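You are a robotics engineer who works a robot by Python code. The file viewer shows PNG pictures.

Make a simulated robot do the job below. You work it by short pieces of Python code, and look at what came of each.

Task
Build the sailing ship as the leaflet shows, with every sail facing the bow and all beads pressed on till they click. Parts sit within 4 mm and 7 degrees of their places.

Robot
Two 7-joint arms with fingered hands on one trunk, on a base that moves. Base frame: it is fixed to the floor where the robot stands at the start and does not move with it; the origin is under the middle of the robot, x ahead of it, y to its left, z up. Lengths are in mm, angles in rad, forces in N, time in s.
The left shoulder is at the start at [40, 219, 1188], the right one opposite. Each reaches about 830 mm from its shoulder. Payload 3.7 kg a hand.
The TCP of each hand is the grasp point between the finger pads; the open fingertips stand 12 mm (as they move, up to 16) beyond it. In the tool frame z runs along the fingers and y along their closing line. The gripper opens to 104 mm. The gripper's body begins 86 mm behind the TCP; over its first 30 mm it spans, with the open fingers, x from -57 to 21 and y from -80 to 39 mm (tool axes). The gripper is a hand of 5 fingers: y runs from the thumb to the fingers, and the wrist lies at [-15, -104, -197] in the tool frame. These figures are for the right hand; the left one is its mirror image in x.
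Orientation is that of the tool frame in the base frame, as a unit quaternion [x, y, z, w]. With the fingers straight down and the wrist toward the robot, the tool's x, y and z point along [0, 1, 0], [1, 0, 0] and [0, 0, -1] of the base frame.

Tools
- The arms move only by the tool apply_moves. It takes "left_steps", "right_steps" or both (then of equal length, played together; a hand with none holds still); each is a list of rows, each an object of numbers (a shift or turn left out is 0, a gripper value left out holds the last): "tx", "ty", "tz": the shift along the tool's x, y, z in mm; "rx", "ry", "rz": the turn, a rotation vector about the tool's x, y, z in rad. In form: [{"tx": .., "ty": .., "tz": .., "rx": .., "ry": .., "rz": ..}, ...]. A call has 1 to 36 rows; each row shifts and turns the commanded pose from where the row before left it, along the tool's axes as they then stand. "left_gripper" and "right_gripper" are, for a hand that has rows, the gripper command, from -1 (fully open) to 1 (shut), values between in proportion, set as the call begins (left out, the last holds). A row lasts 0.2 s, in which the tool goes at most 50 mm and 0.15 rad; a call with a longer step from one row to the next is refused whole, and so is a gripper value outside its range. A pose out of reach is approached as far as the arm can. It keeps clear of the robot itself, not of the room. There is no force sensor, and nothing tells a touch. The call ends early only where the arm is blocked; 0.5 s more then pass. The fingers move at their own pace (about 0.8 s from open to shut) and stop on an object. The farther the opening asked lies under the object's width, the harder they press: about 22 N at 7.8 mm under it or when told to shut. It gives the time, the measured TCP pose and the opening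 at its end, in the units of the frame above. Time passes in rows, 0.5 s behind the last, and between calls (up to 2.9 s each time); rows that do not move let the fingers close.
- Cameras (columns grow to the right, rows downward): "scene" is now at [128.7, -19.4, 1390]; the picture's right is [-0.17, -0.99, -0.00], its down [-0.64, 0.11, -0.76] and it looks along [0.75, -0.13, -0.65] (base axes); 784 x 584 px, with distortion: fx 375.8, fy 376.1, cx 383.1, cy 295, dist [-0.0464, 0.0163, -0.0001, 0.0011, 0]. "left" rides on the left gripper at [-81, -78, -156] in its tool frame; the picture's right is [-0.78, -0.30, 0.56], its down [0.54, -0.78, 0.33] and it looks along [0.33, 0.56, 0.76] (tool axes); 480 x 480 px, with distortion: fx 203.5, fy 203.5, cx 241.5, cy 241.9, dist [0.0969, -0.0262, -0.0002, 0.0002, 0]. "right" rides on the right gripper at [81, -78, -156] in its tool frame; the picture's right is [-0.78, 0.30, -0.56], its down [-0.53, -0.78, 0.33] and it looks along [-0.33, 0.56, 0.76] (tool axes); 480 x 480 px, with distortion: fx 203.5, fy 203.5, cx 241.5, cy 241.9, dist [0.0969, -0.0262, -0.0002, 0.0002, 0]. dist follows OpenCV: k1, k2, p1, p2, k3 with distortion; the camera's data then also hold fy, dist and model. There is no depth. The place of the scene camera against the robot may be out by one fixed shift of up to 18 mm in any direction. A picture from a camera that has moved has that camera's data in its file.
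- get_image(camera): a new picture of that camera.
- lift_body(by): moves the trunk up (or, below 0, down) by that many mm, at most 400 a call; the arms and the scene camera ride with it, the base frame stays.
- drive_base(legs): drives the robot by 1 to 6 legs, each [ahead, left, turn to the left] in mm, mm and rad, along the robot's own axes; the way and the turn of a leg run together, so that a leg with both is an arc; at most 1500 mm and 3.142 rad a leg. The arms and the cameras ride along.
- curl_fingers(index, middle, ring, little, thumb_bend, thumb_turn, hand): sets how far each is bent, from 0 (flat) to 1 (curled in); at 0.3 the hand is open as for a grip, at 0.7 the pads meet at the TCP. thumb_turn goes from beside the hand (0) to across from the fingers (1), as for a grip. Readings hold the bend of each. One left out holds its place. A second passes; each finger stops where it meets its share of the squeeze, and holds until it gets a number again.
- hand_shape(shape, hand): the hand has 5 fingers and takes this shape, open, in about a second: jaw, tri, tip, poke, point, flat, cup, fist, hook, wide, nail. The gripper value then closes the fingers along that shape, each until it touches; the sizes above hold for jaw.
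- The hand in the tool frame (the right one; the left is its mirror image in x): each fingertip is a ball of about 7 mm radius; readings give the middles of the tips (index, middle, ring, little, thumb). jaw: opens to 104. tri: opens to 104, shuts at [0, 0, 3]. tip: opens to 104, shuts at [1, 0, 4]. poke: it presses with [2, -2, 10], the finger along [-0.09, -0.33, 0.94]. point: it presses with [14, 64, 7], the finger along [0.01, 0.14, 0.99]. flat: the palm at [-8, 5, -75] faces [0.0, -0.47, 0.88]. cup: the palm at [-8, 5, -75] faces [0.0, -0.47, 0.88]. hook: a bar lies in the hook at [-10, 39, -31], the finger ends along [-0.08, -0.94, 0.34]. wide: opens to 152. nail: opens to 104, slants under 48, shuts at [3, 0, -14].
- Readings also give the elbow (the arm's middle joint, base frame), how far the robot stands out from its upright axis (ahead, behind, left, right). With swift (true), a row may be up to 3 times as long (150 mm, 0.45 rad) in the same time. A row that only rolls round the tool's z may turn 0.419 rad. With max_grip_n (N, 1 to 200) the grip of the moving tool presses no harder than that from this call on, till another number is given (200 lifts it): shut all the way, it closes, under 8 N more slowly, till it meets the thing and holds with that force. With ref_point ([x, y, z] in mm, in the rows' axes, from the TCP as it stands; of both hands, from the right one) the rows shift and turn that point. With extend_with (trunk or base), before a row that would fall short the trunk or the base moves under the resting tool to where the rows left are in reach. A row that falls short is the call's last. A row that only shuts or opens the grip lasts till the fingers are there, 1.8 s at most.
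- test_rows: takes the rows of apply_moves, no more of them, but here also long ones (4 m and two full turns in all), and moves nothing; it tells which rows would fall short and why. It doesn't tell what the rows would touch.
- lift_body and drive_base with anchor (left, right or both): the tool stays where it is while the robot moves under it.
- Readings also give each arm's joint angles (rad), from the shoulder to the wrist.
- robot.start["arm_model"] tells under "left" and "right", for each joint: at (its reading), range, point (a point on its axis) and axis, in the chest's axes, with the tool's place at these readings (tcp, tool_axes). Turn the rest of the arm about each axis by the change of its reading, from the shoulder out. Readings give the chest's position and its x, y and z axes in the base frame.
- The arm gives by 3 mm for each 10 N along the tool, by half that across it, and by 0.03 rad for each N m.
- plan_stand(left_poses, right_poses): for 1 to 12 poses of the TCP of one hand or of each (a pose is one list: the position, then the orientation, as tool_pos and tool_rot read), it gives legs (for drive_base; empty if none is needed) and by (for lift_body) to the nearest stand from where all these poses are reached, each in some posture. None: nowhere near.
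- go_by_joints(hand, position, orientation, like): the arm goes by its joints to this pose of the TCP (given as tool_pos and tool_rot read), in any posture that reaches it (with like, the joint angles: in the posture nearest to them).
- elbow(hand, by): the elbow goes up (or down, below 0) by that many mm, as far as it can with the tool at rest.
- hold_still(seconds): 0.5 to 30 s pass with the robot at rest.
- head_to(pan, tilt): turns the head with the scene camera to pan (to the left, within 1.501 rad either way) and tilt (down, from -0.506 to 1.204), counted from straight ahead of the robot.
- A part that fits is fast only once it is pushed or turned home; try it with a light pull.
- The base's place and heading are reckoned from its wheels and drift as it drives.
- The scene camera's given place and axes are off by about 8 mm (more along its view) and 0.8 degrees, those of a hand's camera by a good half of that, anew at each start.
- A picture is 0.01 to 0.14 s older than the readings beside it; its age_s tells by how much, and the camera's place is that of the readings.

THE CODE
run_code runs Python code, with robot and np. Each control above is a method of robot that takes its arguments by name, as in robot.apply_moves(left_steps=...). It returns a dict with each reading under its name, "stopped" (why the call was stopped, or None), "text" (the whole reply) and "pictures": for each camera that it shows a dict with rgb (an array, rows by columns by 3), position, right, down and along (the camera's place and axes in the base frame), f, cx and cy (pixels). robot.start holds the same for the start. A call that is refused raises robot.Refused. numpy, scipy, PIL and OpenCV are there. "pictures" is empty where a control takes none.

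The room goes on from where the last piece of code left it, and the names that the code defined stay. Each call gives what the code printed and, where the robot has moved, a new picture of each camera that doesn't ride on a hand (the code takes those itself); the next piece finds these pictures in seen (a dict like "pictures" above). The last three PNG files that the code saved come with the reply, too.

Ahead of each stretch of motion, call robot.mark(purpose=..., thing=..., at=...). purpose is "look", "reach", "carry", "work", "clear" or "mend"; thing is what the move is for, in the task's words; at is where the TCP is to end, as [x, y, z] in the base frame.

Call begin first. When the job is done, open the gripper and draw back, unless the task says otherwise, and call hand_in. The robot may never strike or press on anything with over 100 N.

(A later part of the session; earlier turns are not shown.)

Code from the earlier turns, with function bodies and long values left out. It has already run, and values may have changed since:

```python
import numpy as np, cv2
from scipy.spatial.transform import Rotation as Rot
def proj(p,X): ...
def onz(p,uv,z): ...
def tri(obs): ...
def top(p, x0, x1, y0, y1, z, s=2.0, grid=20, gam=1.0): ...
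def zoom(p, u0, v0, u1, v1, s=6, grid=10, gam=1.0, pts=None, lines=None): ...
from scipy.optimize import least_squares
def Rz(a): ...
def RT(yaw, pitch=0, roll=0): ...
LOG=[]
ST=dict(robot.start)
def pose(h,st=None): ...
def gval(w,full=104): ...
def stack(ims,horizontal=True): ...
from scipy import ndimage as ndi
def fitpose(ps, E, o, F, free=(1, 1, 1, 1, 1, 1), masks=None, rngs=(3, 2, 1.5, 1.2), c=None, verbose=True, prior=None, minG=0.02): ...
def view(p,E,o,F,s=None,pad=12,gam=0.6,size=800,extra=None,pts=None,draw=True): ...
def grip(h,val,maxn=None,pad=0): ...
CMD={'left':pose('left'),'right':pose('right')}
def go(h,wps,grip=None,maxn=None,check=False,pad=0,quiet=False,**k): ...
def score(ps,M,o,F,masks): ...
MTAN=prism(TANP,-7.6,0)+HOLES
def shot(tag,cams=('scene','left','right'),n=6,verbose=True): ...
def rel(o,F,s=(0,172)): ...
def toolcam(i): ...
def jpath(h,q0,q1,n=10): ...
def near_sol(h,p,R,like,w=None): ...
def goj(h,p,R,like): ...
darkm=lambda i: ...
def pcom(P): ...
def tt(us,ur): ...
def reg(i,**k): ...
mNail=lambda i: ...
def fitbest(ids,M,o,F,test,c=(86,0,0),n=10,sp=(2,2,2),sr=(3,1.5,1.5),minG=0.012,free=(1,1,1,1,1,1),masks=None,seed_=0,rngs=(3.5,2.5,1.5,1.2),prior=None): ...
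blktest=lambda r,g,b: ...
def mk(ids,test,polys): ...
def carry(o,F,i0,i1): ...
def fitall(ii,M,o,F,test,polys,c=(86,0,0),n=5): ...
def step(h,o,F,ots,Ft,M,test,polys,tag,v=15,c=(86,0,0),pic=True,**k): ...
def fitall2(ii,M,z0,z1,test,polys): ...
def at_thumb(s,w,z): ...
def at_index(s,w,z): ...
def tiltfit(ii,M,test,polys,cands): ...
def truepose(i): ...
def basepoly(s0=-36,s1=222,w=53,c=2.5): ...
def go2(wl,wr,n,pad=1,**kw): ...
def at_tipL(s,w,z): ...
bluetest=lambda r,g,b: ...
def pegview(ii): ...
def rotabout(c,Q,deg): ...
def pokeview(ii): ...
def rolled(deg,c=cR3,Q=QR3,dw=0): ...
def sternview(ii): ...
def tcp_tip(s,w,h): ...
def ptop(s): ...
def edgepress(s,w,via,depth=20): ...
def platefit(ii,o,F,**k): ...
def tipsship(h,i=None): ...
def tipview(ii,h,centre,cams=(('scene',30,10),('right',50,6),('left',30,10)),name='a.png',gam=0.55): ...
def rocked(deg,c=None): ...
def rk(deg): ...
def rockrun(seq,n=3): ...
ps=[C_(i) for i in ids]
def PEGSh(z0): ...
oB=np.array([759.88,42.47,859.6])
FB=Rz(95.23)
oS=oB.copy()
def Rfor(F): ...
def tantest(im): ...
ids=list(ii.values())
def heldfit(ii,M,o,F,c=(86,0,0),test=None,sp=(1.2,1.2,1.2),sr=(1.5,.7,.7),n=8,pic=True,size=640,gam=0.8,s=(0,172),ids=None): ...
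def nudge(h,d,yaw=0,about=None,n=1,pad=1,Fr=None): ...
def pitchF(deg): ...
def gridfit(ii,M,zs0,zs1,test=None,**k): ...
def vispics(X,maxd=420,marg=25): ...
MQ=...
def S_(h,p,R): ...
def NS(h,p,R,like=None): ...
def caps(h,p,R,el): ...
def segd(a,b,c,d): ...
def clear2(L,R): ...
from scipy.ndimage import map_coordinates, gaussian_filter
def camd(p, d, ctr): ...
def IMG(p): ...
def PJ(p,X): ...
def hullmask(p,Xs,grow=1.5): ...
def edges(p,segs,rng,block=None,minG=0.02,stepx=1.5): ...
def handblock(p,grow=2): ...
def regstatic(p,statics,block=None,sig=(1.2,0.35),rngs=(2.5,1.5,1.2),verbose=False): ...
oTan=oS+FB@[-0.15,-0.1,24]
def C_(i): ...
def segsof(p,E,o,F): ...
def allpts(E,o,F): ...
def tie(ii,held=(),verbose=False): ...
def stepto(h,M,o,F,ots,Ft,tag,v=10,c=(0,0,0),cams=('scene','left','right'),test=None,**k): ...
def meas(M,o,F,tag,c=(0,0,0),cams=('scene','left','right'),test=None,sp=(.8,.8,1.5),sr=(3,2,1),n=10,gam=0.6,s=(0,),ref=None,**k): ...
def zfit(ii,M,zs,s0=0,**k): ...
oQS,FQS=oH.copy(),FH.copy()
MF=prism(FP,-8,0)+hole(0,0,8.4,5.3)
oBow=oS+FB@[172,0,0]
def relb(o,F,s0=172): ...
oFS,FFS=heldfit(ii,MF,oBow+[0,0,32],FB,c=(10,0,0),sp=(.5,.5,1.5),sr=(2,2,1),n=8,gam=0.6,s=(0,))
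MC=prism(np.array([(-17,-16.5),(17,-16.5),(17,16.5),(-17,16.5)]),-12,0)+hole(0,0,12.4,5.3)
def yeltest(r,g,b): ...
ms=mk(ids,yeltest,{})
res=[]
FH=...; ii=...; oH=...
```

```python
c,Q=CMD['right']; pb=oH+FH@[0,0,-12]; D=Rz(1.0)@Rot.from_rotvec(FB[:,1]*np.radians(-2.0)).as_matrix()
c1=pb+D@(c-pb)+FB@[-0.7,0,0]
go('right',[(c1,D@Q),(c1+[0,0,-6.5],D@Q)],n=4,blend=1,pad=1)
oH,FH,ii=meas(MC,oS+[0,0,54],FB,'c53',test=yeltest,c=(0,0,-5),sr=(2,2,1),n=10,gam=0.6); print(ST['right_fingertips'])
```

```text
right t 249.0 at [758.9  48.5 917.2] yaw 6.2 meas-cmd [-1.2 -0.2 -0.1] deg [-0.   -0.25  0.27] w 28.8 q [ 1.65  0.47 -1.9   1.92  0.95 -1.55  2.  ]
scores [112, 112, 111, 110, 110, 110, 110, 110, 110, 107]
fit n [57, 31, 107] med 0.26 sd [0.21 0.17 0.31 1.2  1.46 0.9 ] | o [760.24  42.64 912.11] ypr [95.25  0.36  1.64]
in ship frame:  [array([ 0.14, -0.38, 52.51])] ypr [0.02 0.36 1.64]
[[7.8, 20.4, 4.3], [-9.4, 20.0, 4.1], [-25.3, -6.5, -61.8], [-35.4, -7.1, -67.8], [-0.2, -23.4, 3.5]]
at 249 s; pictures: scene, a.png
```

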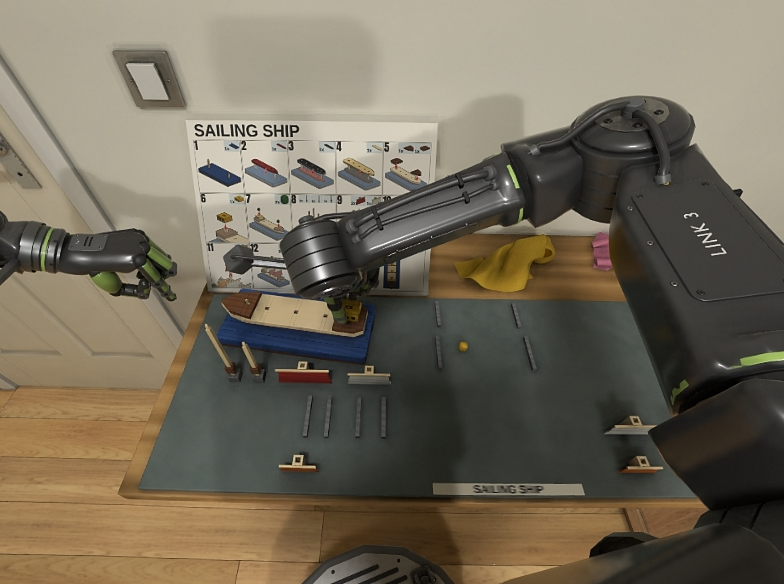

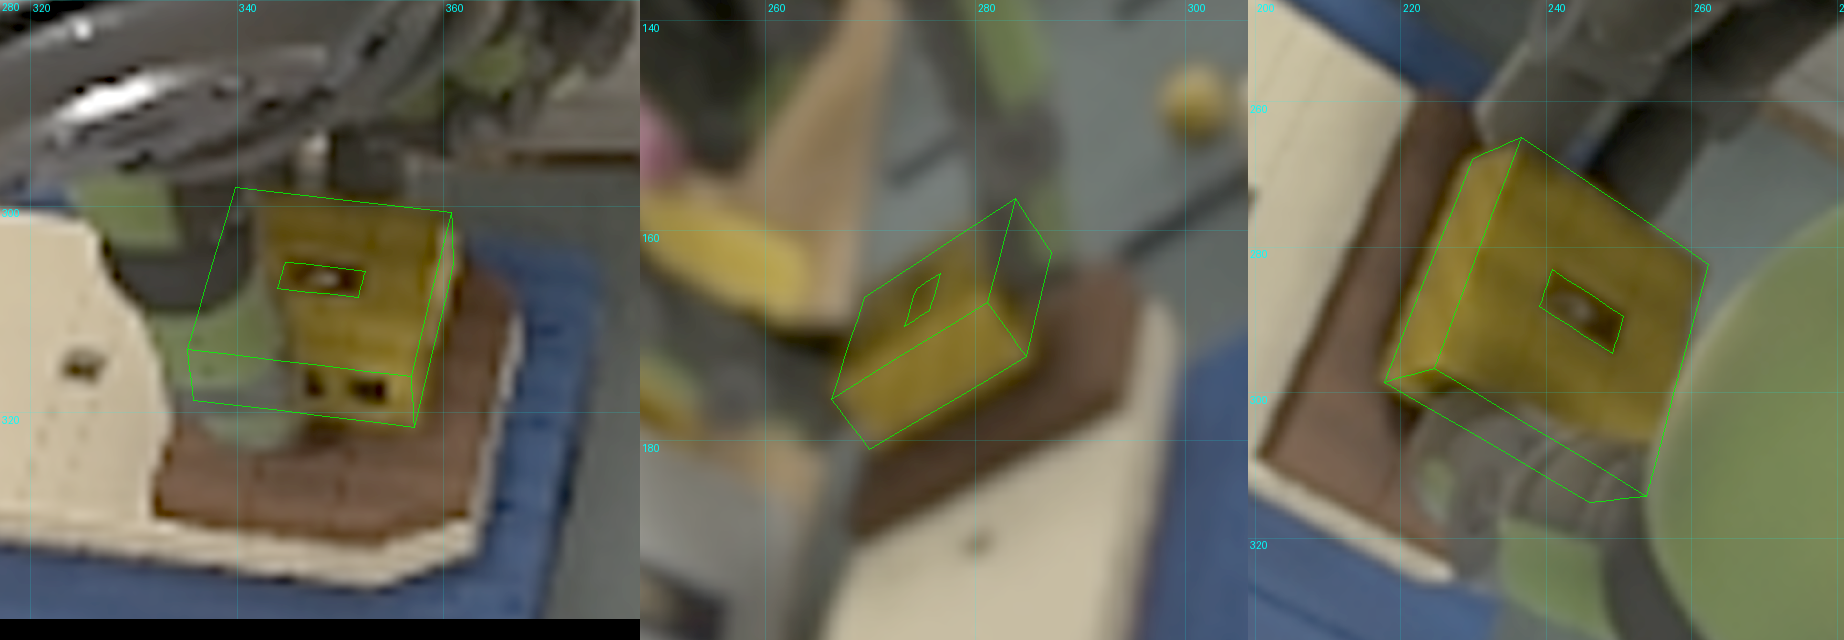

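```python
c,Q=CMD['right']
go('right',[(c+[0,0,-7],Q)],n=3,blend=1)
robot.mark(purpose='clear',thing='cabin',at=[785,-20,955])
grip('right',gval(46))
c,Q=CMD['right']
go('right',[(c+[0,0,30],Q),(np.array([785,-20,955.]),RT(20))],v=34,blend=15)
ii=shot('cseated',verbose=False); tie(ii,[allpts(MC,oS+[0,0,44],FB)])
oCS,FCS=heldfit(ii,MC,oS+[0,0,44],FB,c=(0,0,-5),test=yeltest,sp=(.5,.5,1),sr=(1,1,1),n=6,gam=0.6,s=(0,))
BE={'g1':[912,-470,843.5],'g2':[665,-595,843.5],'y1':[776,-150,843.5],'y2':[950,-545,843.5],'y3':[706,-654,843.5]}
for k,X in BE.items(): print(k,sorted(vispics(np.array(X,float),maxd=330),key=lambda r:r[2])[:8])
```

```text
right t 250.1 at [757.7  49.6 909.1] yaw 6.2 meas-cmd [-2.4  0.9 -1.2] deg [-0.   -0.25  0.27] w 27.2 q [ 1.64  0.47 -1.91  1.92  0.93 -1.55  2.01]
right [757.9  49.4 909. ] yaw 6.2 z-axis [ 0.001 -0.038 -0.999] w 45.8 q [ 1.64  0.47 -1.91  1.92  0.93 -1.55  2.01] elbow [756.8, -231.6, 1198.9]
t 251.6 stopped None chest [294.5, -120.0, 1186.6]
[[8.3, 30.0, 4.4], [-8.4, 28.8, 4.1], [-25.0, -7.3, -55.6], [-36.0, -9.1, -62.4], [0.0, -30.7, 3.1]]
right t 253.2 at [782.3 -20.2 954.3] yaw 20.0 meas-cmd [-2.7 -0.2 -0.7] deg [ 0.35 -0.1   0.04] w 45.7 q [ 1.77  0.84 -1.92  2.16  0.9  -1.35  1.69]
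scores [169, 169, 169, 168, 168, 167]
fit n [76, 49, 128] med 0.19 sd [0.14 0.15 0.35 2.24 1.09 0.84] | o [759.78  42.86 904.78] ypr [96.42 -1.28  0.52]
in ship frame:  [array([ 0.4 ,  0.07, 45.18])] ypr [ 1.19 -1.28  0.52]
g1 [(237, 'r', 178, (120, 271)), (235, 'r', 181, (115, 266)), (53, 'r', 262, (249, 162)), (45, 'r', 269, (250, 177)), (44, 'r', 270, (248, 180)), (55, 'r', 271, (243, 169)), (57, 'r', 271, (243, 169)), (47, 'r', 272, (250, 178))]
g2 []
y1 [(252, 'r', 265, (281, 278)), (21, 'r', 281, (325, 399)), (15, 'r', 290, (333, 385)), (17, 'r', 290, (333, 385)), (19, 'r', 290, (334, 384)), (23, 'r', 303, (296, 389)), (11, 'r', 319, (124, 444))]
y2 [(237, 'r', 212, (195, 212)), (235, 'r', 215, (190, 208)), (53, 'r', 300, (299, 194)), (55, 'r', 308, (292, 198)), (57, 'r', 308, (292, 198)), (45, 'r', 310, (298, 204)), (44, 'r', 311, (296, 206)), (47, 'r', 313, (297, 204))]
y3 [(51, 'r', 270, (246, 444)), (42, 'r', 301, (243, 435)), (235, 'r', 318, (350, 387)), (237, 'r', 321, (356, 392))]
at 253 s; pictures: scene, a.png
```

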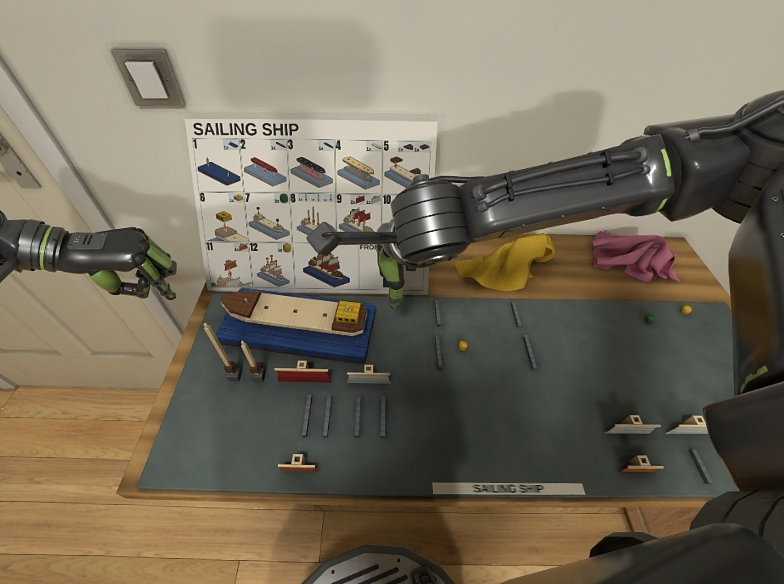

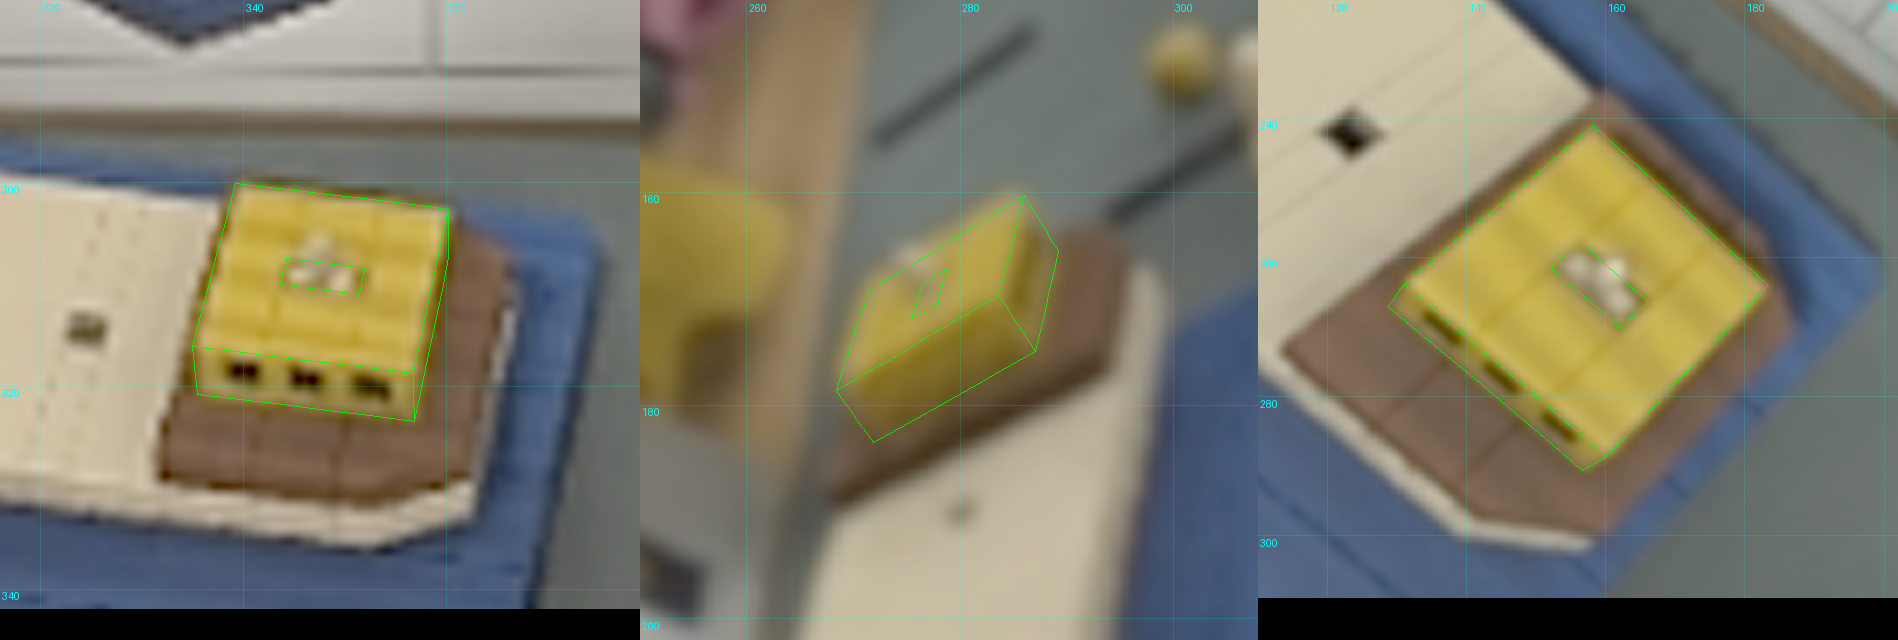

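```python
STAT=[(MTAN,oTan,FB),(MQ,oQS,FQS),(MF,oFS,FFS),(MC,oCS,FCS)]
def zat(i,X,r=16,s=12,gam=0.6,**k):
    p=C_(i); uv=np.ravel(proj(p,np.array(X,float))); H,W=p['rgb'].shape[:2]
    u0=int(np.clip(uv[0]-r,0,W-2*r)); v0=int(np.clip(uv[1]-r,0,H-2*r)); return zoom(p,u0,v0,u0+2*r,v0+2*r,s=s,gam=gam,**k)
g2p=[]
for i in range(len(LOG)):
    try: p=C_(i)
    except Exception: continue
    d=np.array(BE['g2'])-p['position']; uv=np.ravel(proj(p,np.array(BE['g2'],float))); H,W=p['rgb'].shape[:2]
    if d@p['along']/np.linalg.norm(d)>0.5 and 5<uv[0]<W-5 and 5<uv[1]<H-5 and (LOG[i]['cam']!='left') and i<60: g2p.append((i,LOG[i]['cam'][0],int(np.linalg.norm(d)),np.round(uv).astype(int).tolist()))
print(g2p)
stack([stack([zat(237,BE['g1']),zat(235,BE['g1']),zat(237,BE['y2']),zat(ii['left'],BE['y1'],r=8,s=24),zat(ii['scene'],BE['y1'],r=8,s=24)]),stack([zat(53,BE['g1']),zat(51,BE['y3']),zat(42,BE['y3']),zat(ii['scene'],BE['g1'],r=8,s=24),zoom(C_(117),345,95,385,135,s=9,gam=0.8)])],horizontal=False).save('a.png')
```

```text
[(0, 's', 950, [591, 302]), (2, 'r', 602, [290, 292]), (3, 's', 953, [620, 94]), (4, 's', 956, [620, 94]), (6, 'r', 565, [226, 153]), (9, 'r', 540, [317, 435]), (11, 'r', 518, [282, 207]), (13, 'r', 366, [66, 46]), (23, 'r', 366, [99, 19]), (42, 'r', 271, [173, 459]), (51, 'r', 240, [165, 473])]
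at 253 s; pictures: a.png
```

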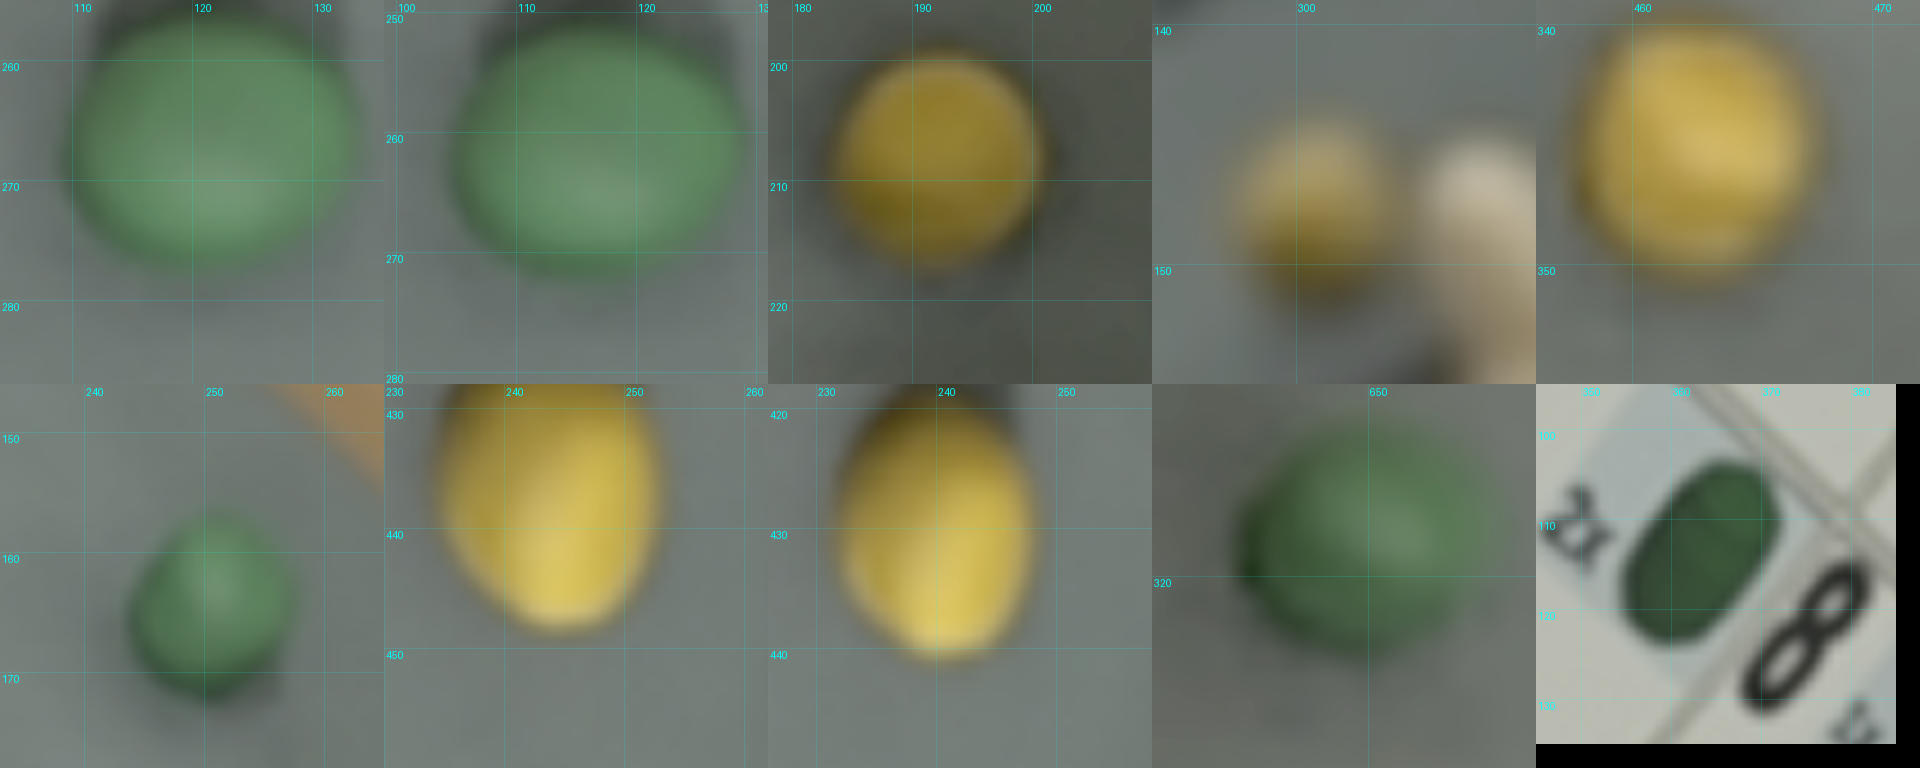

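```python
stack([top(C_(i),600,800,-700,-500,840,s=3.2,grid=20,gam=0.7) for i in (11,42,9)]).save('a.png')
def greentest(r,g,b): return (g>r*1.25)&(g>b*1.2)&(r<b*1.5)
def beadblob(i,X,test,r=14):
    p=C_(i); im=np.asarray(p['rgb'],float); uv=np.ravel(proj(p,np.array(X,float))); H,W=im.shape[:2]
    m=test(im[...,0]+1,im[...,1]+1,im[...,2]+1); yy,xx=np.mgrid[:H,:W]; m&=((xx-uv[0])**2+(yy-uv[1])**2)<(r*1.8)**2
    lab,n=ndi.label(m)
    if n==0: return None
    k=1+np.argmax(ndi.sum(m,lab,range(1,n+1))); mm=ndi.binary_fill_holes(lab==k); return np.array([xx[mm].mean(),yy[mm].mean()]),mm.sum()
for nm,t,L in (('g1',greentest,(237,235,53,265,234)),('g2',greentest,(42,51,13,23,11,9))):
    obs=[]
    for i in L:
        b=beadblob(i,BE[nm],t)
        if b is not None: obs.append((C_(i),b[0])); print(nm,i,np.round(b[0],1),b[1],np.round(np.ravel(onz(C_(i),b[0],844)),1))
    print(nm,tri(obs)[0])
```

```text
g1 237 [121.5 266.7] 476 [ 914.8 -471.4  844. ]
g1 235 [116.7 261.4] 471 [ 914.8 -471.6  844. ]
g1 53 [250.8 164.5] 184 [ 910.4 -473.   844. ]
Traceback (most recent call last):
  File "code164", line 12, in <module>
    b=beadblob(i,BE[nm],t)
  File "code164", line 4, in beadblob
    p=C_(i); im=np.asarray(p['rgb'],float); uv=np.ravel(proj(p,np.array(X,float))); H,W=im.shape[:2]
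  File "code140", line 64, in C_
    def C_(i): return OVR[i] if i in OVR else _C0(i)
                                              ~~~^^^
  File "code14", line 5, in <lambda>
    C_=lambda i: cal(LOG[i])
                     ~~~^^^
IndexError: list index out of range
at 253 s; pictures: a.png
```

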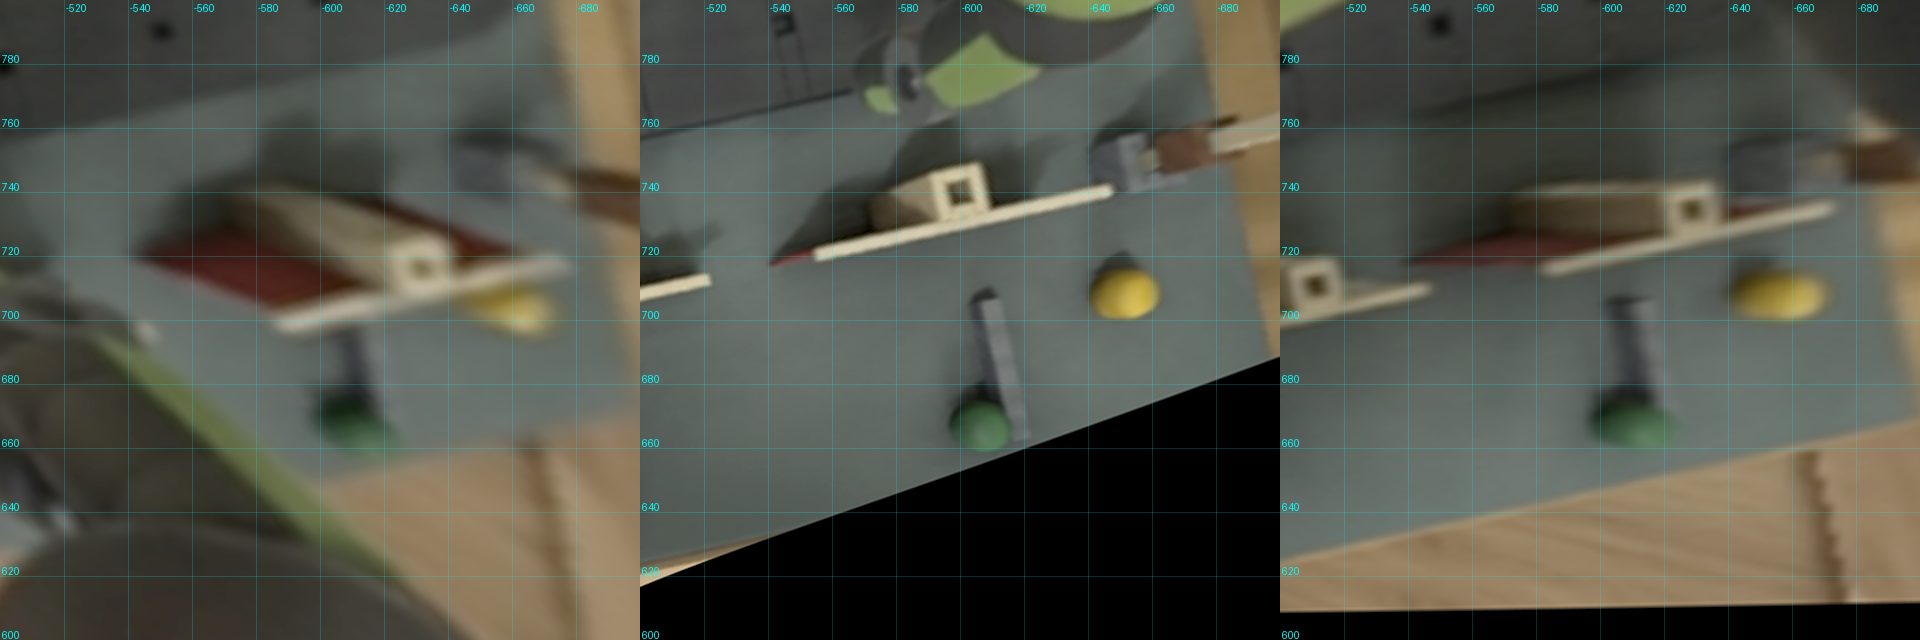

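```python
pb=np.array([914.8,-471.5,852.0]); Rb=RT(0)
robot.mark(purpose='reach',thing='green bead',at=[float(x) for x in pb])
wps=[(np.array([860,-250,950.]),RT(12)),(pb+[-3,20,65],Rb),(pb+[0,0,22],Rb)]
go('right',wps,grip=gval(32),v=42,blend=30,check=True,pad=1)
ii=shot('g1hover',cams=('scene','right'),verbose=True); print(ST['right_fingertips'])
stack([zat(ii['right'],BE['g1'],r=40,s=10),zat(ii['scene'],BE['g1'],r=20,s=20)]).save('a.png')
b=beadblob(ii['right'],BE['g1'],greentest); print(b, onz(C_(ii['right']),b[0],843.5))
```

```text
right t 257.3 at [ 914.  -472.7  873.6] yaw 0.3 meas-cmd [-0.8 -1.2 -0.4] deg [ 0.08 -0.24  0.32] w 33.8 q [ 1.79  1.9  -2.09  1.71  1.06 -0.71  0.65]
reg 265 scene n 174 med 0.08 [-0.3  0.5 -0.3 -0.  -0.7  0.7]
reg 266 too few 0
[[7.8, 23.2, 3.9], [-9.0, 23.0, 4.1], [-25.2, -6.6, -55.5], [-36.9, -7.4, -61.0], [0.3, -24.1, 2.8]]
(array([227.11538462, 290.52991453]), np.int64(234)) [ 912.98610789 -473.56237725  843.5       ]
at 257 s; pictures: scene, a.png
```

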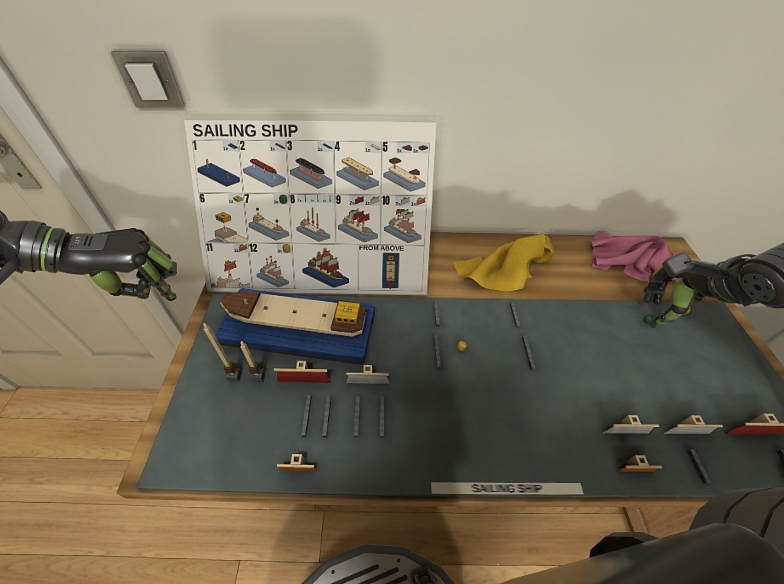

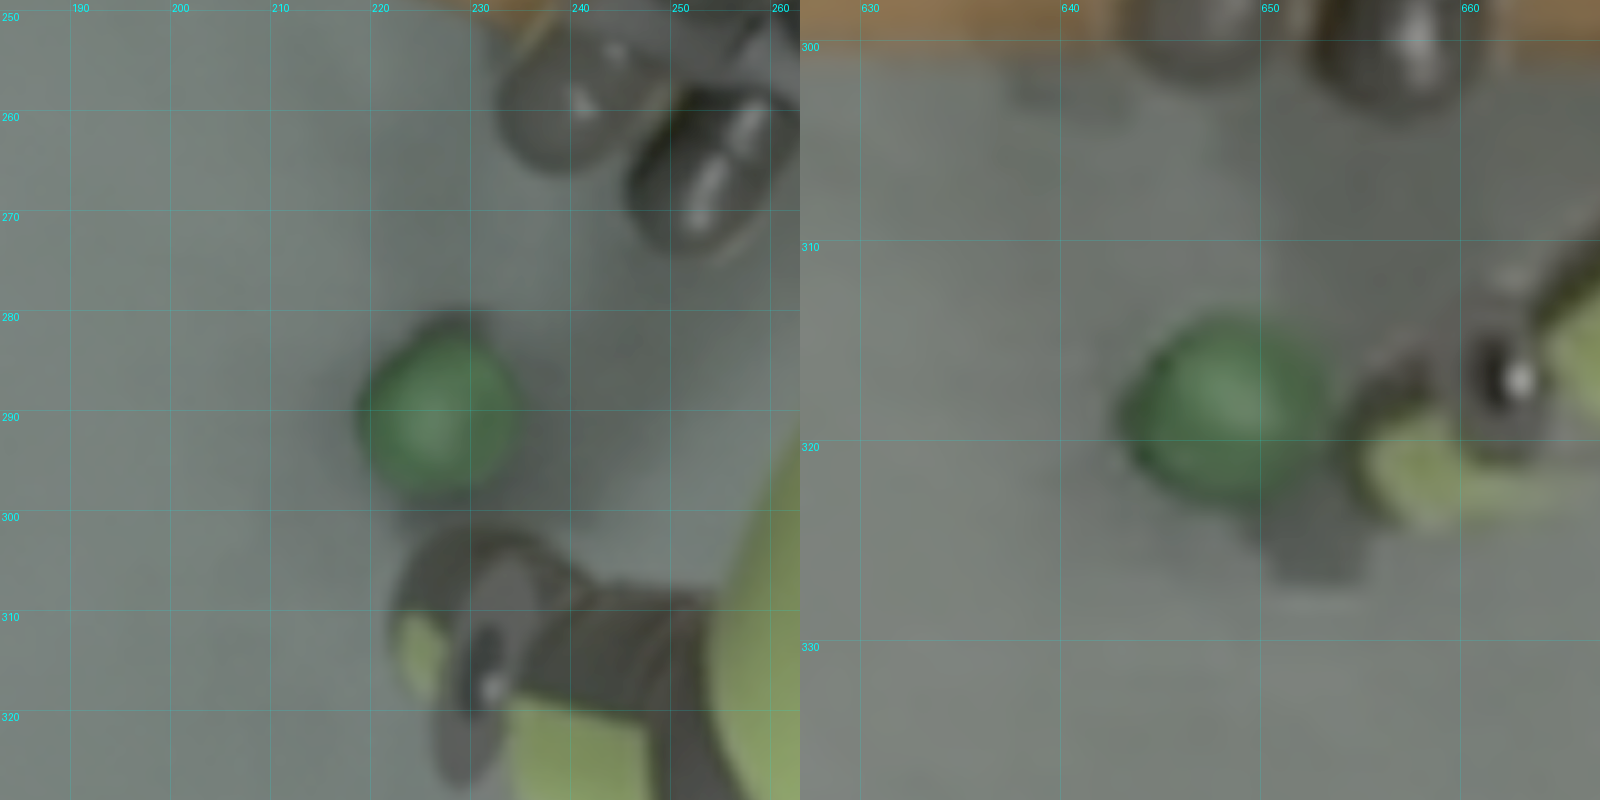

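```python
def spheroid(p,X,a,c,n=14):
    S=np.array([a,a,c]); e=(np.array(p['position'])-X)/S; D=np.linalg.norm(e); e=e/D
    u=np.cross(e,[0,0,1.]); u/=np.linalg.norm(u); v=np.cross(e,u); r=np.sqrt(1-1/D**2); t=np.arange(n)*2*np.pi/n
    return X+S*(e/D+r*(np.cos(t)[:,None]*u+np.sin(t)[:,None]*v))
def chroma(p,kind):
    im=gaussian_filter(np.asarray(p['rgb'],float),(0.4,0.4,0))+4; s=im.sum(-1)
    return (im[...,1]-0.5*(im[...,0]+im[...,2]))/s if kind=='g' else (0.5*(im[...,0]+im[...,1])-im[...,2])/s
def rim(p,X,a,c,kind,rng=2.5,n=36):
    # outline points: strongest change of colour along the radius, kept where the inside has the bead's colour
    P=PJ(p,spheroid(p,X,a,c,n)); c0=PJ(p,X)[0]; nn=P-c0; nn/=np.linalg.norm(nn,axis=1)[:,None]
    im=IMG(p); ch=chroma(p,kind); s=np.arange(-rng-.5,rng+.51,0.25); pts=P[:,None]+s[None,:,None]*nn[:,None]
    pr=np.stack([map_coordinates(im[...,k],[pts[...,1],pts[...,0]],order=1,mode='nearest') for k in range(3)],-1)
    pc=map_coordinates(ch,[pts[...,1],pts[...,0]],order=1,mode='nearest')
    g=np.linalg.norm(pr[:,4:]-pr[:,:-4],axis=-1); gc=pc[:,:-4]-pc[:,4:]; s2=s[2:-2]
    G=gc*2+0.0*g; k=np.clip(np.argmax(G,1),1,len(s2)-2); r=np.arange(n); A,B,C=G[r,k-1],G[r,k],G[r,k+1]
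    off=s2[k]+0.25*np.clip(0.5*(A-C)/np.minimum(A-2*B+C,-1e-9),-.5,.5)
    inner=map_coordinates(ch,(P+(off-1.5)[:,None]*nn).T[::-1],order=1,mode='nearest')
    ok=(gc[r,k]>(0.012 if kind=='g' else 0.025))&(inner>(0.07 if kind=='g' else 0.2))
    return (P+off[:,None]*nn)[ok],ok
def fitbead(ps,X,kind,a=8.0,c=8.0,freeS=False,zfix=None,rngs=(3,2,1.5),prior=None,verbose=True):
    X=np.array(X,float); x=np.r_[X,a,c]
    for rg in rngs:
        ob=[rim(p,x[:3],x[3],x[4],kind,rg) for p in ps]
        def f(y):
            out=[]
            for p,(U,ok) in zip(ps,ob):
                if ok.sum()<5: continue
                P=PJ(p,spheroid(p,y[:3],y[3],y[4],36))[ok]; nn=P-PJ(p,y[:3])[0]; nn/=np.linalg.norm(nn,axis=1)[:,None]; out.append(((U-P)*nn).sum(1)/0.3)
            out.append([(y[3]-a)/(2 if freeS else 0.01),(y[4]-c)/(2 if freeS else 0.01),0 if zfix is None else (y[2]-zfix)/0.01]); out.append((y[:3]-X)/20)
            return np.concatenate(out)
        x=least_squares(f,x,loss='soft_l1').x
    if verbose: print('bead',np.round(x,2),'n',[int(o[1].sum()) for o in ob],'med %.2f'%(0.3*np.median(np.abs(f(x)[:-6]))))
    return x
def beadview(ids,x,kind,r=16,s=14,extra=()):
    out=[]
    for i in ids:
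        p=C_(i); S=spheroid(p,x[:3],x[3],x[4],36); out.append(zat(i,x[:3],r=r,s=s,lines=[list(np.vstack([S,S[:1]]))],pts=list(extra) or None))
    return stack(out)
for L in ([266],[237],[235],[53]):
    x=fitbead([C_(i) for i in L],[913.5,-472.5,843.5],'g',freeS=True,zfix=843.5,rngs=(4,3,2,1.5))
x=fitbead([C_(i) for i in (266,237,235,53)],[913.5,-472.5,843.5],'g',freeS=True)
beadview((266,237,53,265),x,'g').save('a.png')
```

```text
bead [ 913.04 -473.35  843.5     7.64    9.97] n [36] med 0.22
bead [ 914.78 -471.74  843.5     7.49   11.19] n [36] med 0.17
bead [ 914.77 -471.8   843.5     7.44   12.07] n [36] med 0.20
bead [ 910.61 -473.05  843.5     7.31    8.63] n [36] med 0.16
bead [ 915.46 -472.46  840.13    7.74    8.68] n [36, 36, 36, 36] med 0.34
at 257 s; pictures: a.png
```

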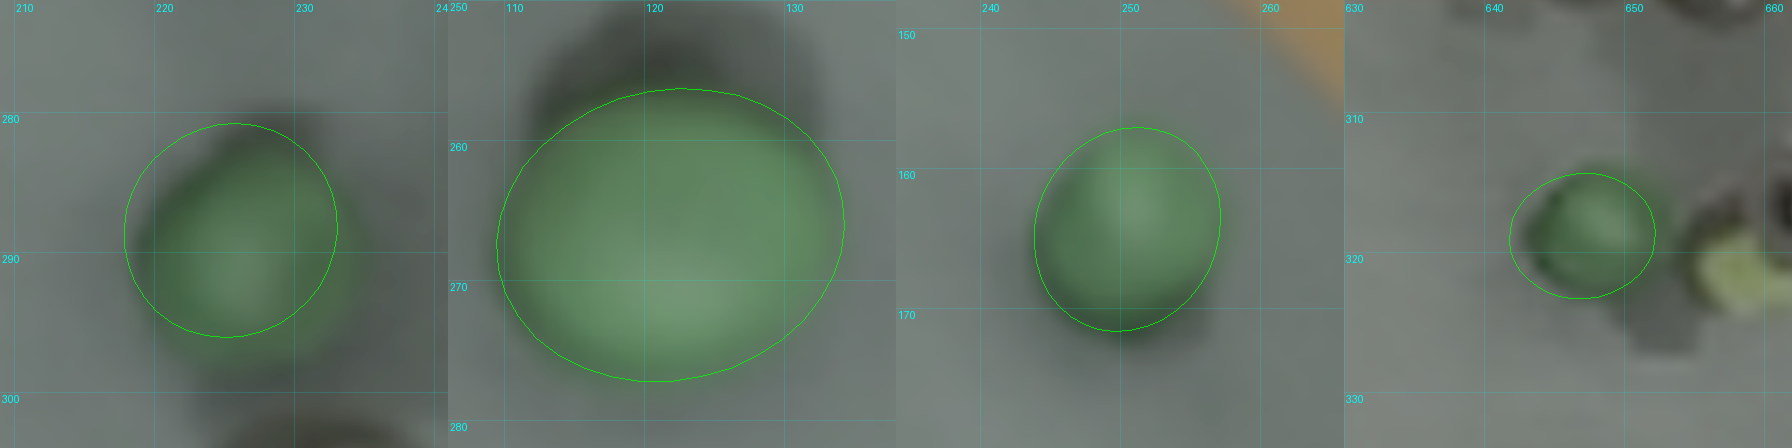

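```python
c,Q=CMD['right']; p_,R_=pose('right')
cg=c+np.array([911.8,-473.2,851.6])-p_
go('right',[(cg+[0,0,10],Q),(cg,Q)],v=10,blend=3)
grip('right',1.0,maxn=8,pad=1)
robot.mark(purpose='carry',thing='green bead',at=[float(x) for x in oB+FB@[0,0,61]])
go('right',[(cg+[0,0,25],Q)],v=12,blend=1)
ii=shot('g1lift',cams=('scene','right'),verbose=False); print(ST['right_fingertips'])
p_,R_=pose('right'); Xb=p_+R_@[-0.4,1.5,8]
stack([zat(ii['right'],Xb,r=30,s=13),zat(ii['scene'],Xb,r=20,s=20)]).save('a.png')
```

```text
right t 258.5 at [ 911.3 -473.1  851.9] yaw 0.3 meas-cmd [-1.3 -1.1 -0.1] deg [ 0.08 -0.08  0.32] w 33.8 q [ 1.78  1.88 -2.15  1.69  1.02 -0.63  0.71]
right [ 911.3 -472.7  851.4] yaw 0.3 z-axis [ 0.004  0.001 -1.   ] w 7.4 q [ 1.78  1.87 -2.16  1.69  1.01 -0.63  0.71] elbow [548.4, -584.4, 1159.0]
t 260.4 stopped None chest [293.8, -123.1, 1185.7]
[[9.4, 7.2, 4.2], [-8.9, 7.4, 3.6], [-25.7, -7.7, -57.7], [-35.9, -7.9, -63.9], [1.8, -14.2, 3.2]]
right t 261.6 at [ 912.5 -470.9  876.3] yaw 0.3 meas-cmd [-0.1  1.1 -0.7] deg [ 0.08 -0.24  0.32] w 5.0 q [ 1.77  1.9  -2.06  1.72  1.06 -0.71  0.65]
[[8.1, 5.4, 3.7], [-8.5, 6.2, 3.5], [-25.1, -5.3, -65.1], [-36.7, -4.9, -70.7], [0.4, -15.0, 3.0]]
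at 262 s; pictures: scene, a.png
```

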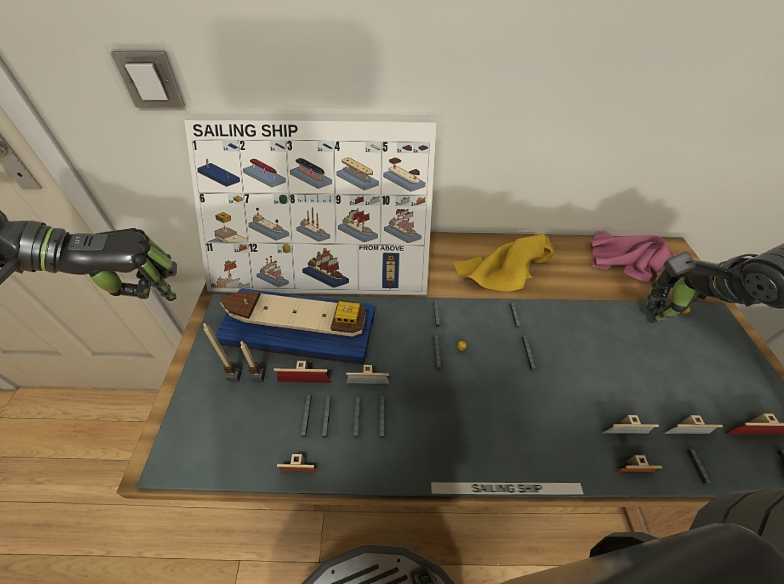

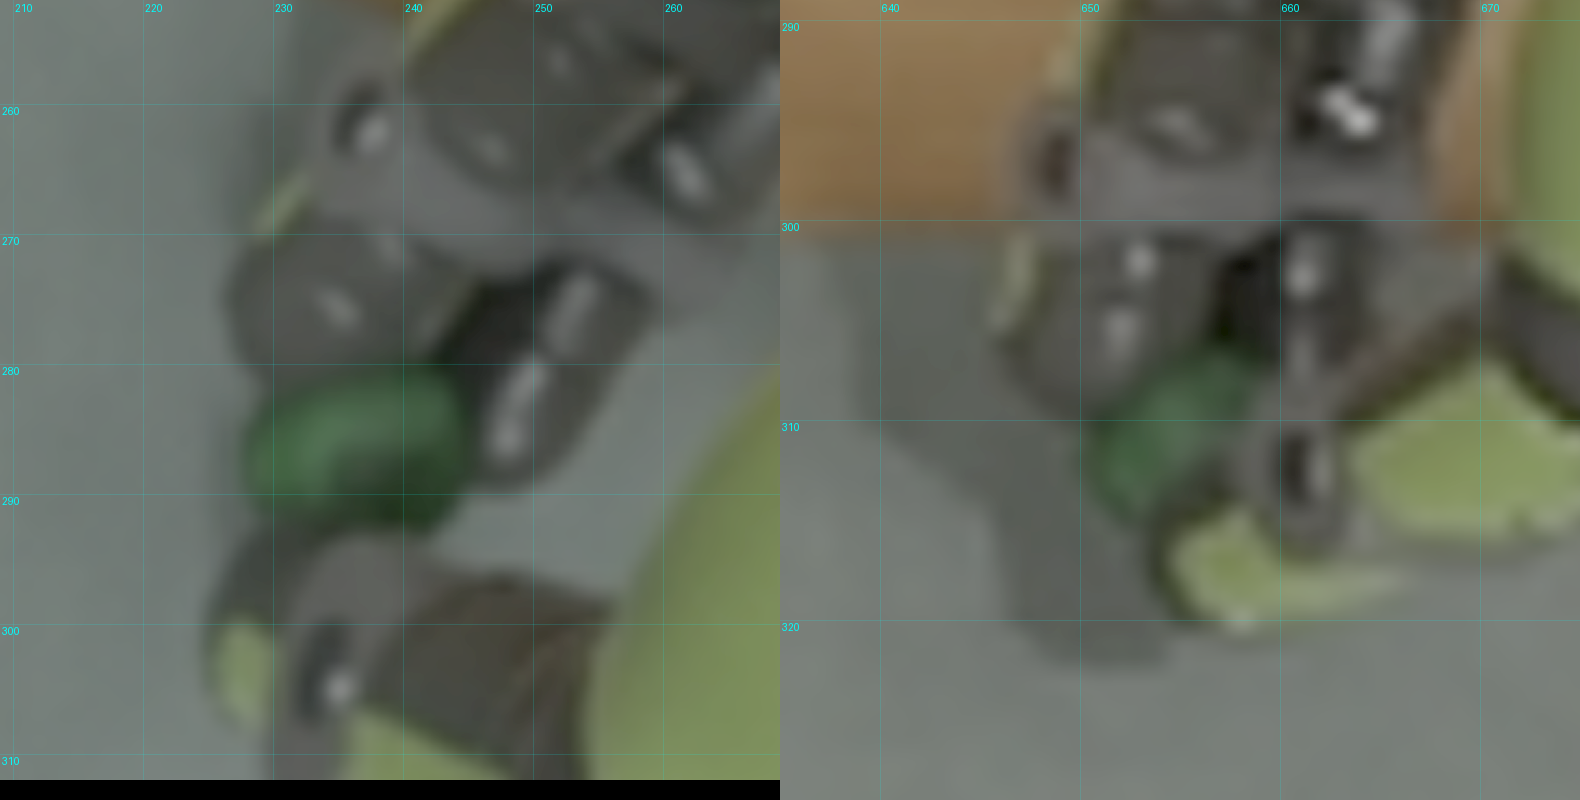

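```python
Rb=RT(10); TB=np.array([-0.2,-3.0,8.0])
Xt=oBow+[0,0,53]; t1=Xt-Rb@TB+[1.5,0.8,0.6]
robot.mark(purpose='carry',thing='green bead',at=[float(x) for x in oBow+[0,0,48]])
wps=[(np.array([895,-430,925.]),RT(0)),(np.array([860,-250,955.]),RT(10)),(np.array([785,50,960.]),Rb),(t1+[4,-30,26],Rb),(t1,Rb)]
go('right',wps,v=42,blend=25,check=True,pad=1)
def beadshot(tag,X,kind,cams=('scene','left','right'),tgt=None,a=7.5,c=8.2,fit=True,r=14):
    ii=shot(tag,cams=cams,verbose=False); tie(ii,[X+np.array([[i,j,k] for i in (-25,25) for j in (-25,25) for k in (-12,60)])])
    ids=list(ii.values()); x=np.r_[X,a,c]
    if fit: x=fitbead([C_(i) for i in ids],X,kind,a,c)
    print('ship',np.round(FB.T@(x[:3]-oB),2))
    ex=() if tgt is None else [tgt]
    stack([beadview(ids,x,kind,r=r,s=20,extra=ex),stack([zat(i,x[:3],r=r,s=20) for i in ids])],horizontal=False).save('a.png')
    return x,ii
xb,ii=beadshot('g1over',Xt,'g',tgt=oBow+[0,0,38.5]); print(ST['right_fingertips'])
```

```text
right t 267.0 at [745.8 216.2 921.4] yaw 10.1 meas-cmd [-2.8  0.9  0.2] deg [ 0.1  -0.24  0.14] w 5.0 q [ 1.6   0.02 -1.84  1.31  1.01 -1.43  1.81]
bead [744.88 214.7  914.87   7.5    8.2 ] n [14, 26, 26] med 0.81
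ship [172.88  -0.76  55.27]
[[8.1, 5.4, 3.7], [-8.5, 6.2, 3.5], [-25.0, -4.7, -65.3], [-36.7, -4.9, -70.7], [-0.5, -14.2, 2.8]]
at 267 s; pictures: scene, a.png
```

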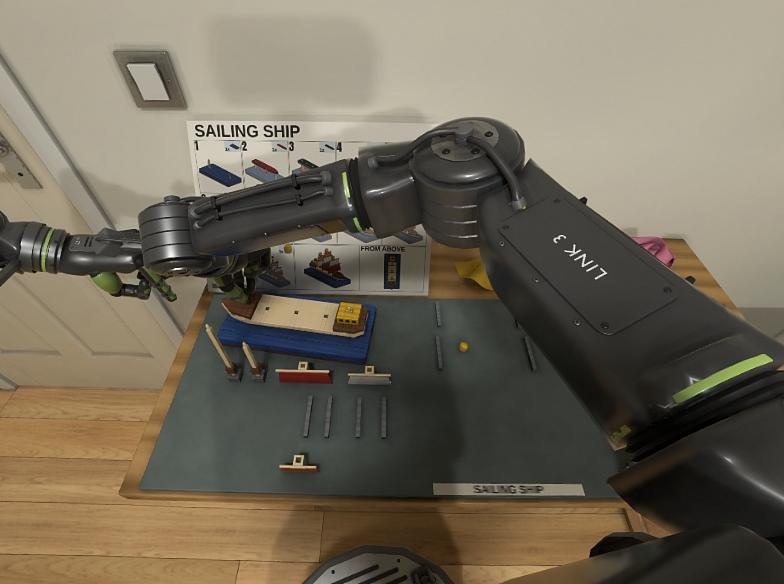

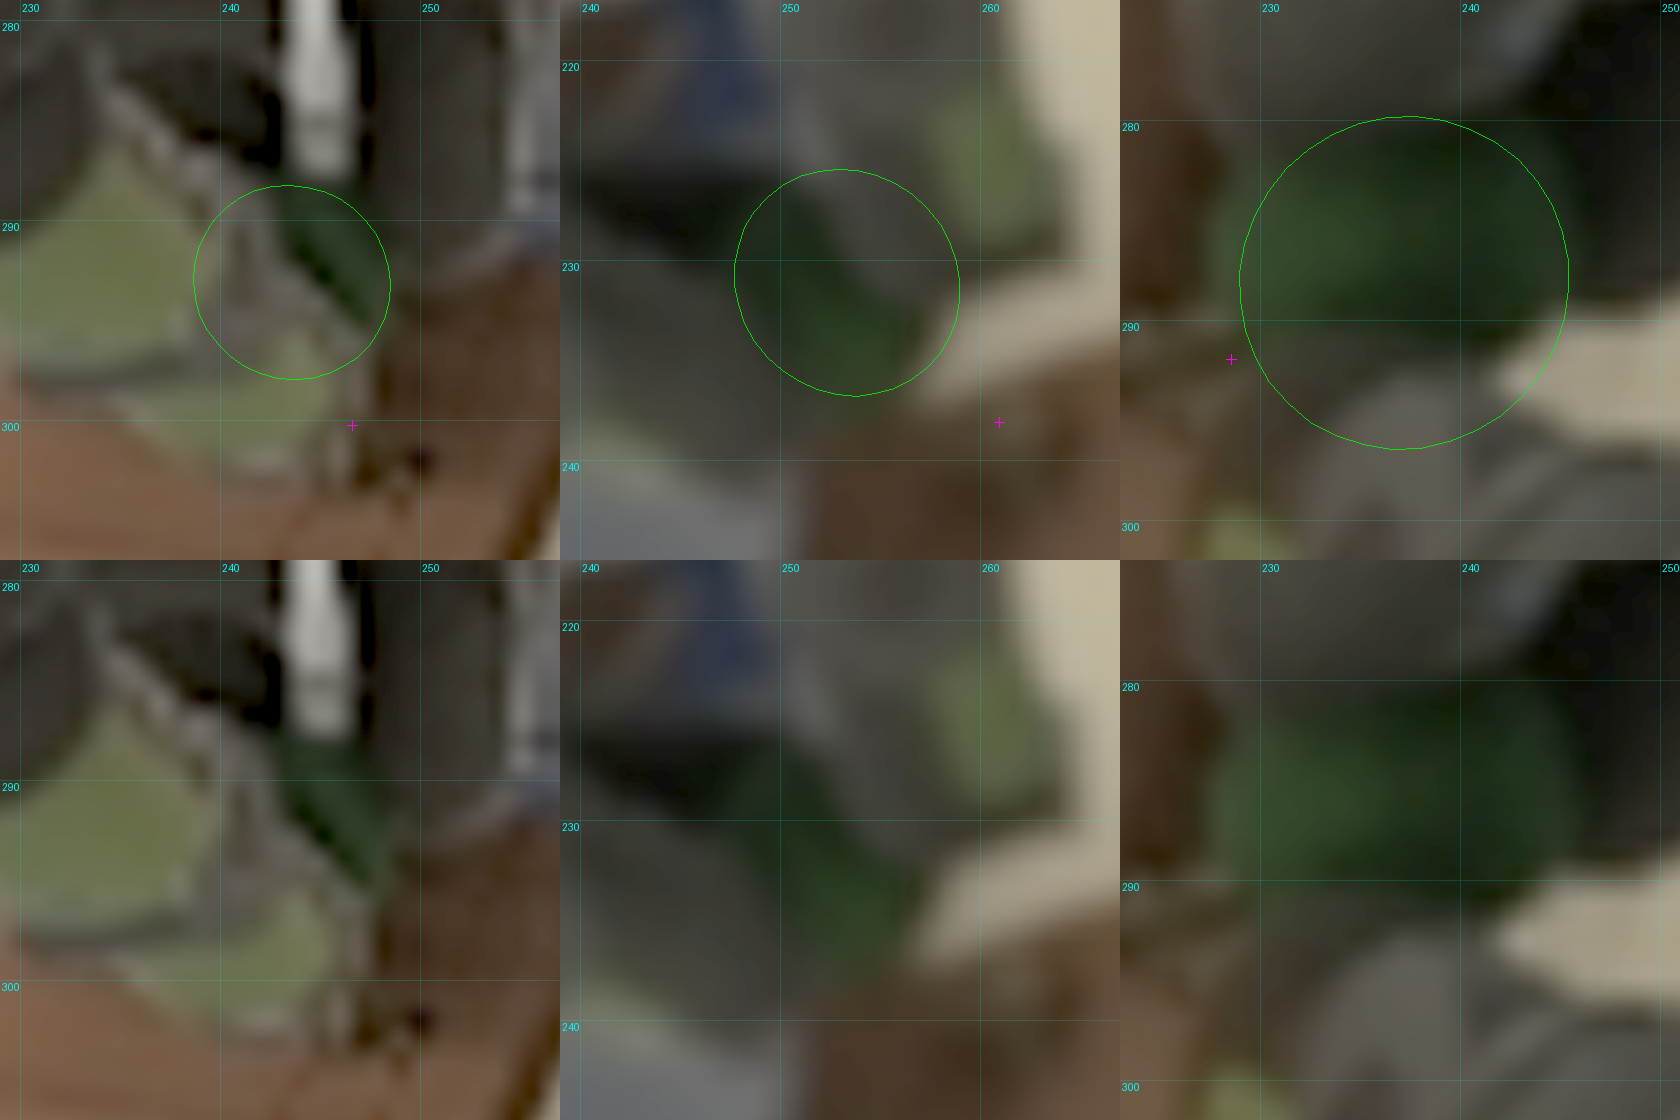

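```python
X_,res_=tri([(C_(ii['scene']),(244.0,292.9)),(C_(ii['left']),(251.9,232.7)),(C_(ii['right']),(236.7,287.4))]); print(FB.T@(X_-oB),np.round(res_,2))
p_,R_=truepose(ii['right']); print('tool',R_.T@(X_-p_)); print('from tips',FB.T@(p_+R_@TB-oB), 'true-meas',p_-pose('right')[0])
pr=C_(ii['right']); 
for h in (51,52,53,54,55): print(h,np.round(FB.T@(np.ravel(onz(pr,(236.7,287.4),oB[2]+h))-oB),2))
# pins, from earlier clean views
for i,s0 in ((181,172),(182,172),(183,172),(181,0),(182,0),(183,0)): pass
pb_=tri([(C_(181),(247.0,303.0)),(C_(182),(259.9,238.2)),(C_(183),(25.3,171.2))]); print('bow pin knob',FB.T@(pb_[0]-oB),np.round(pb_[1],2))
pb_=tri([(C_(181),(348.0,309.6)),(C_(182),(274.4,166.4)),(C_(183),(195.5,288.7))]); print('stern pin knob',FB.T@(pb_[0]-oB),np.round(pb_[1],2))
```

```text
[173.41844834  -2.59754836  54.05931403] [[-0.1 -0.2]
 [ 0.9 -0.3]
 [ 0.1 -1.1]]
tool [ 1.00195278 -0.34050059  6.9360302 ]
from tips [ 1.71977887e+02 -6.11209071e-02  5.29911486e+01] true-meas [ 1.3609189  -1.71618715 -0.80303342]
51 [171.65  -3.07  51.  ]
52 [172.11  -2.59  52.  ]
53 [172.58  -2.1   53.  ]
54 [173.04  -1.62  54.  ]
55 [173.5   -1.14  55.  ]
bow pin knob [ 1.71889020e+02 -1.09796963e-01  3.89525872e+01] [[-0.1 -0.1]
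 [ 0.7 -0.1]
 [ 0.6 -0.8]]
stern pin knob [ 0.37900089 -0.29653339 53.19392353] [[-0.1  0.1]
 [-0.1  0.1]
 [ 0.2  0.3]]
at 267 s; pictures: none, as the robot has not moved
```

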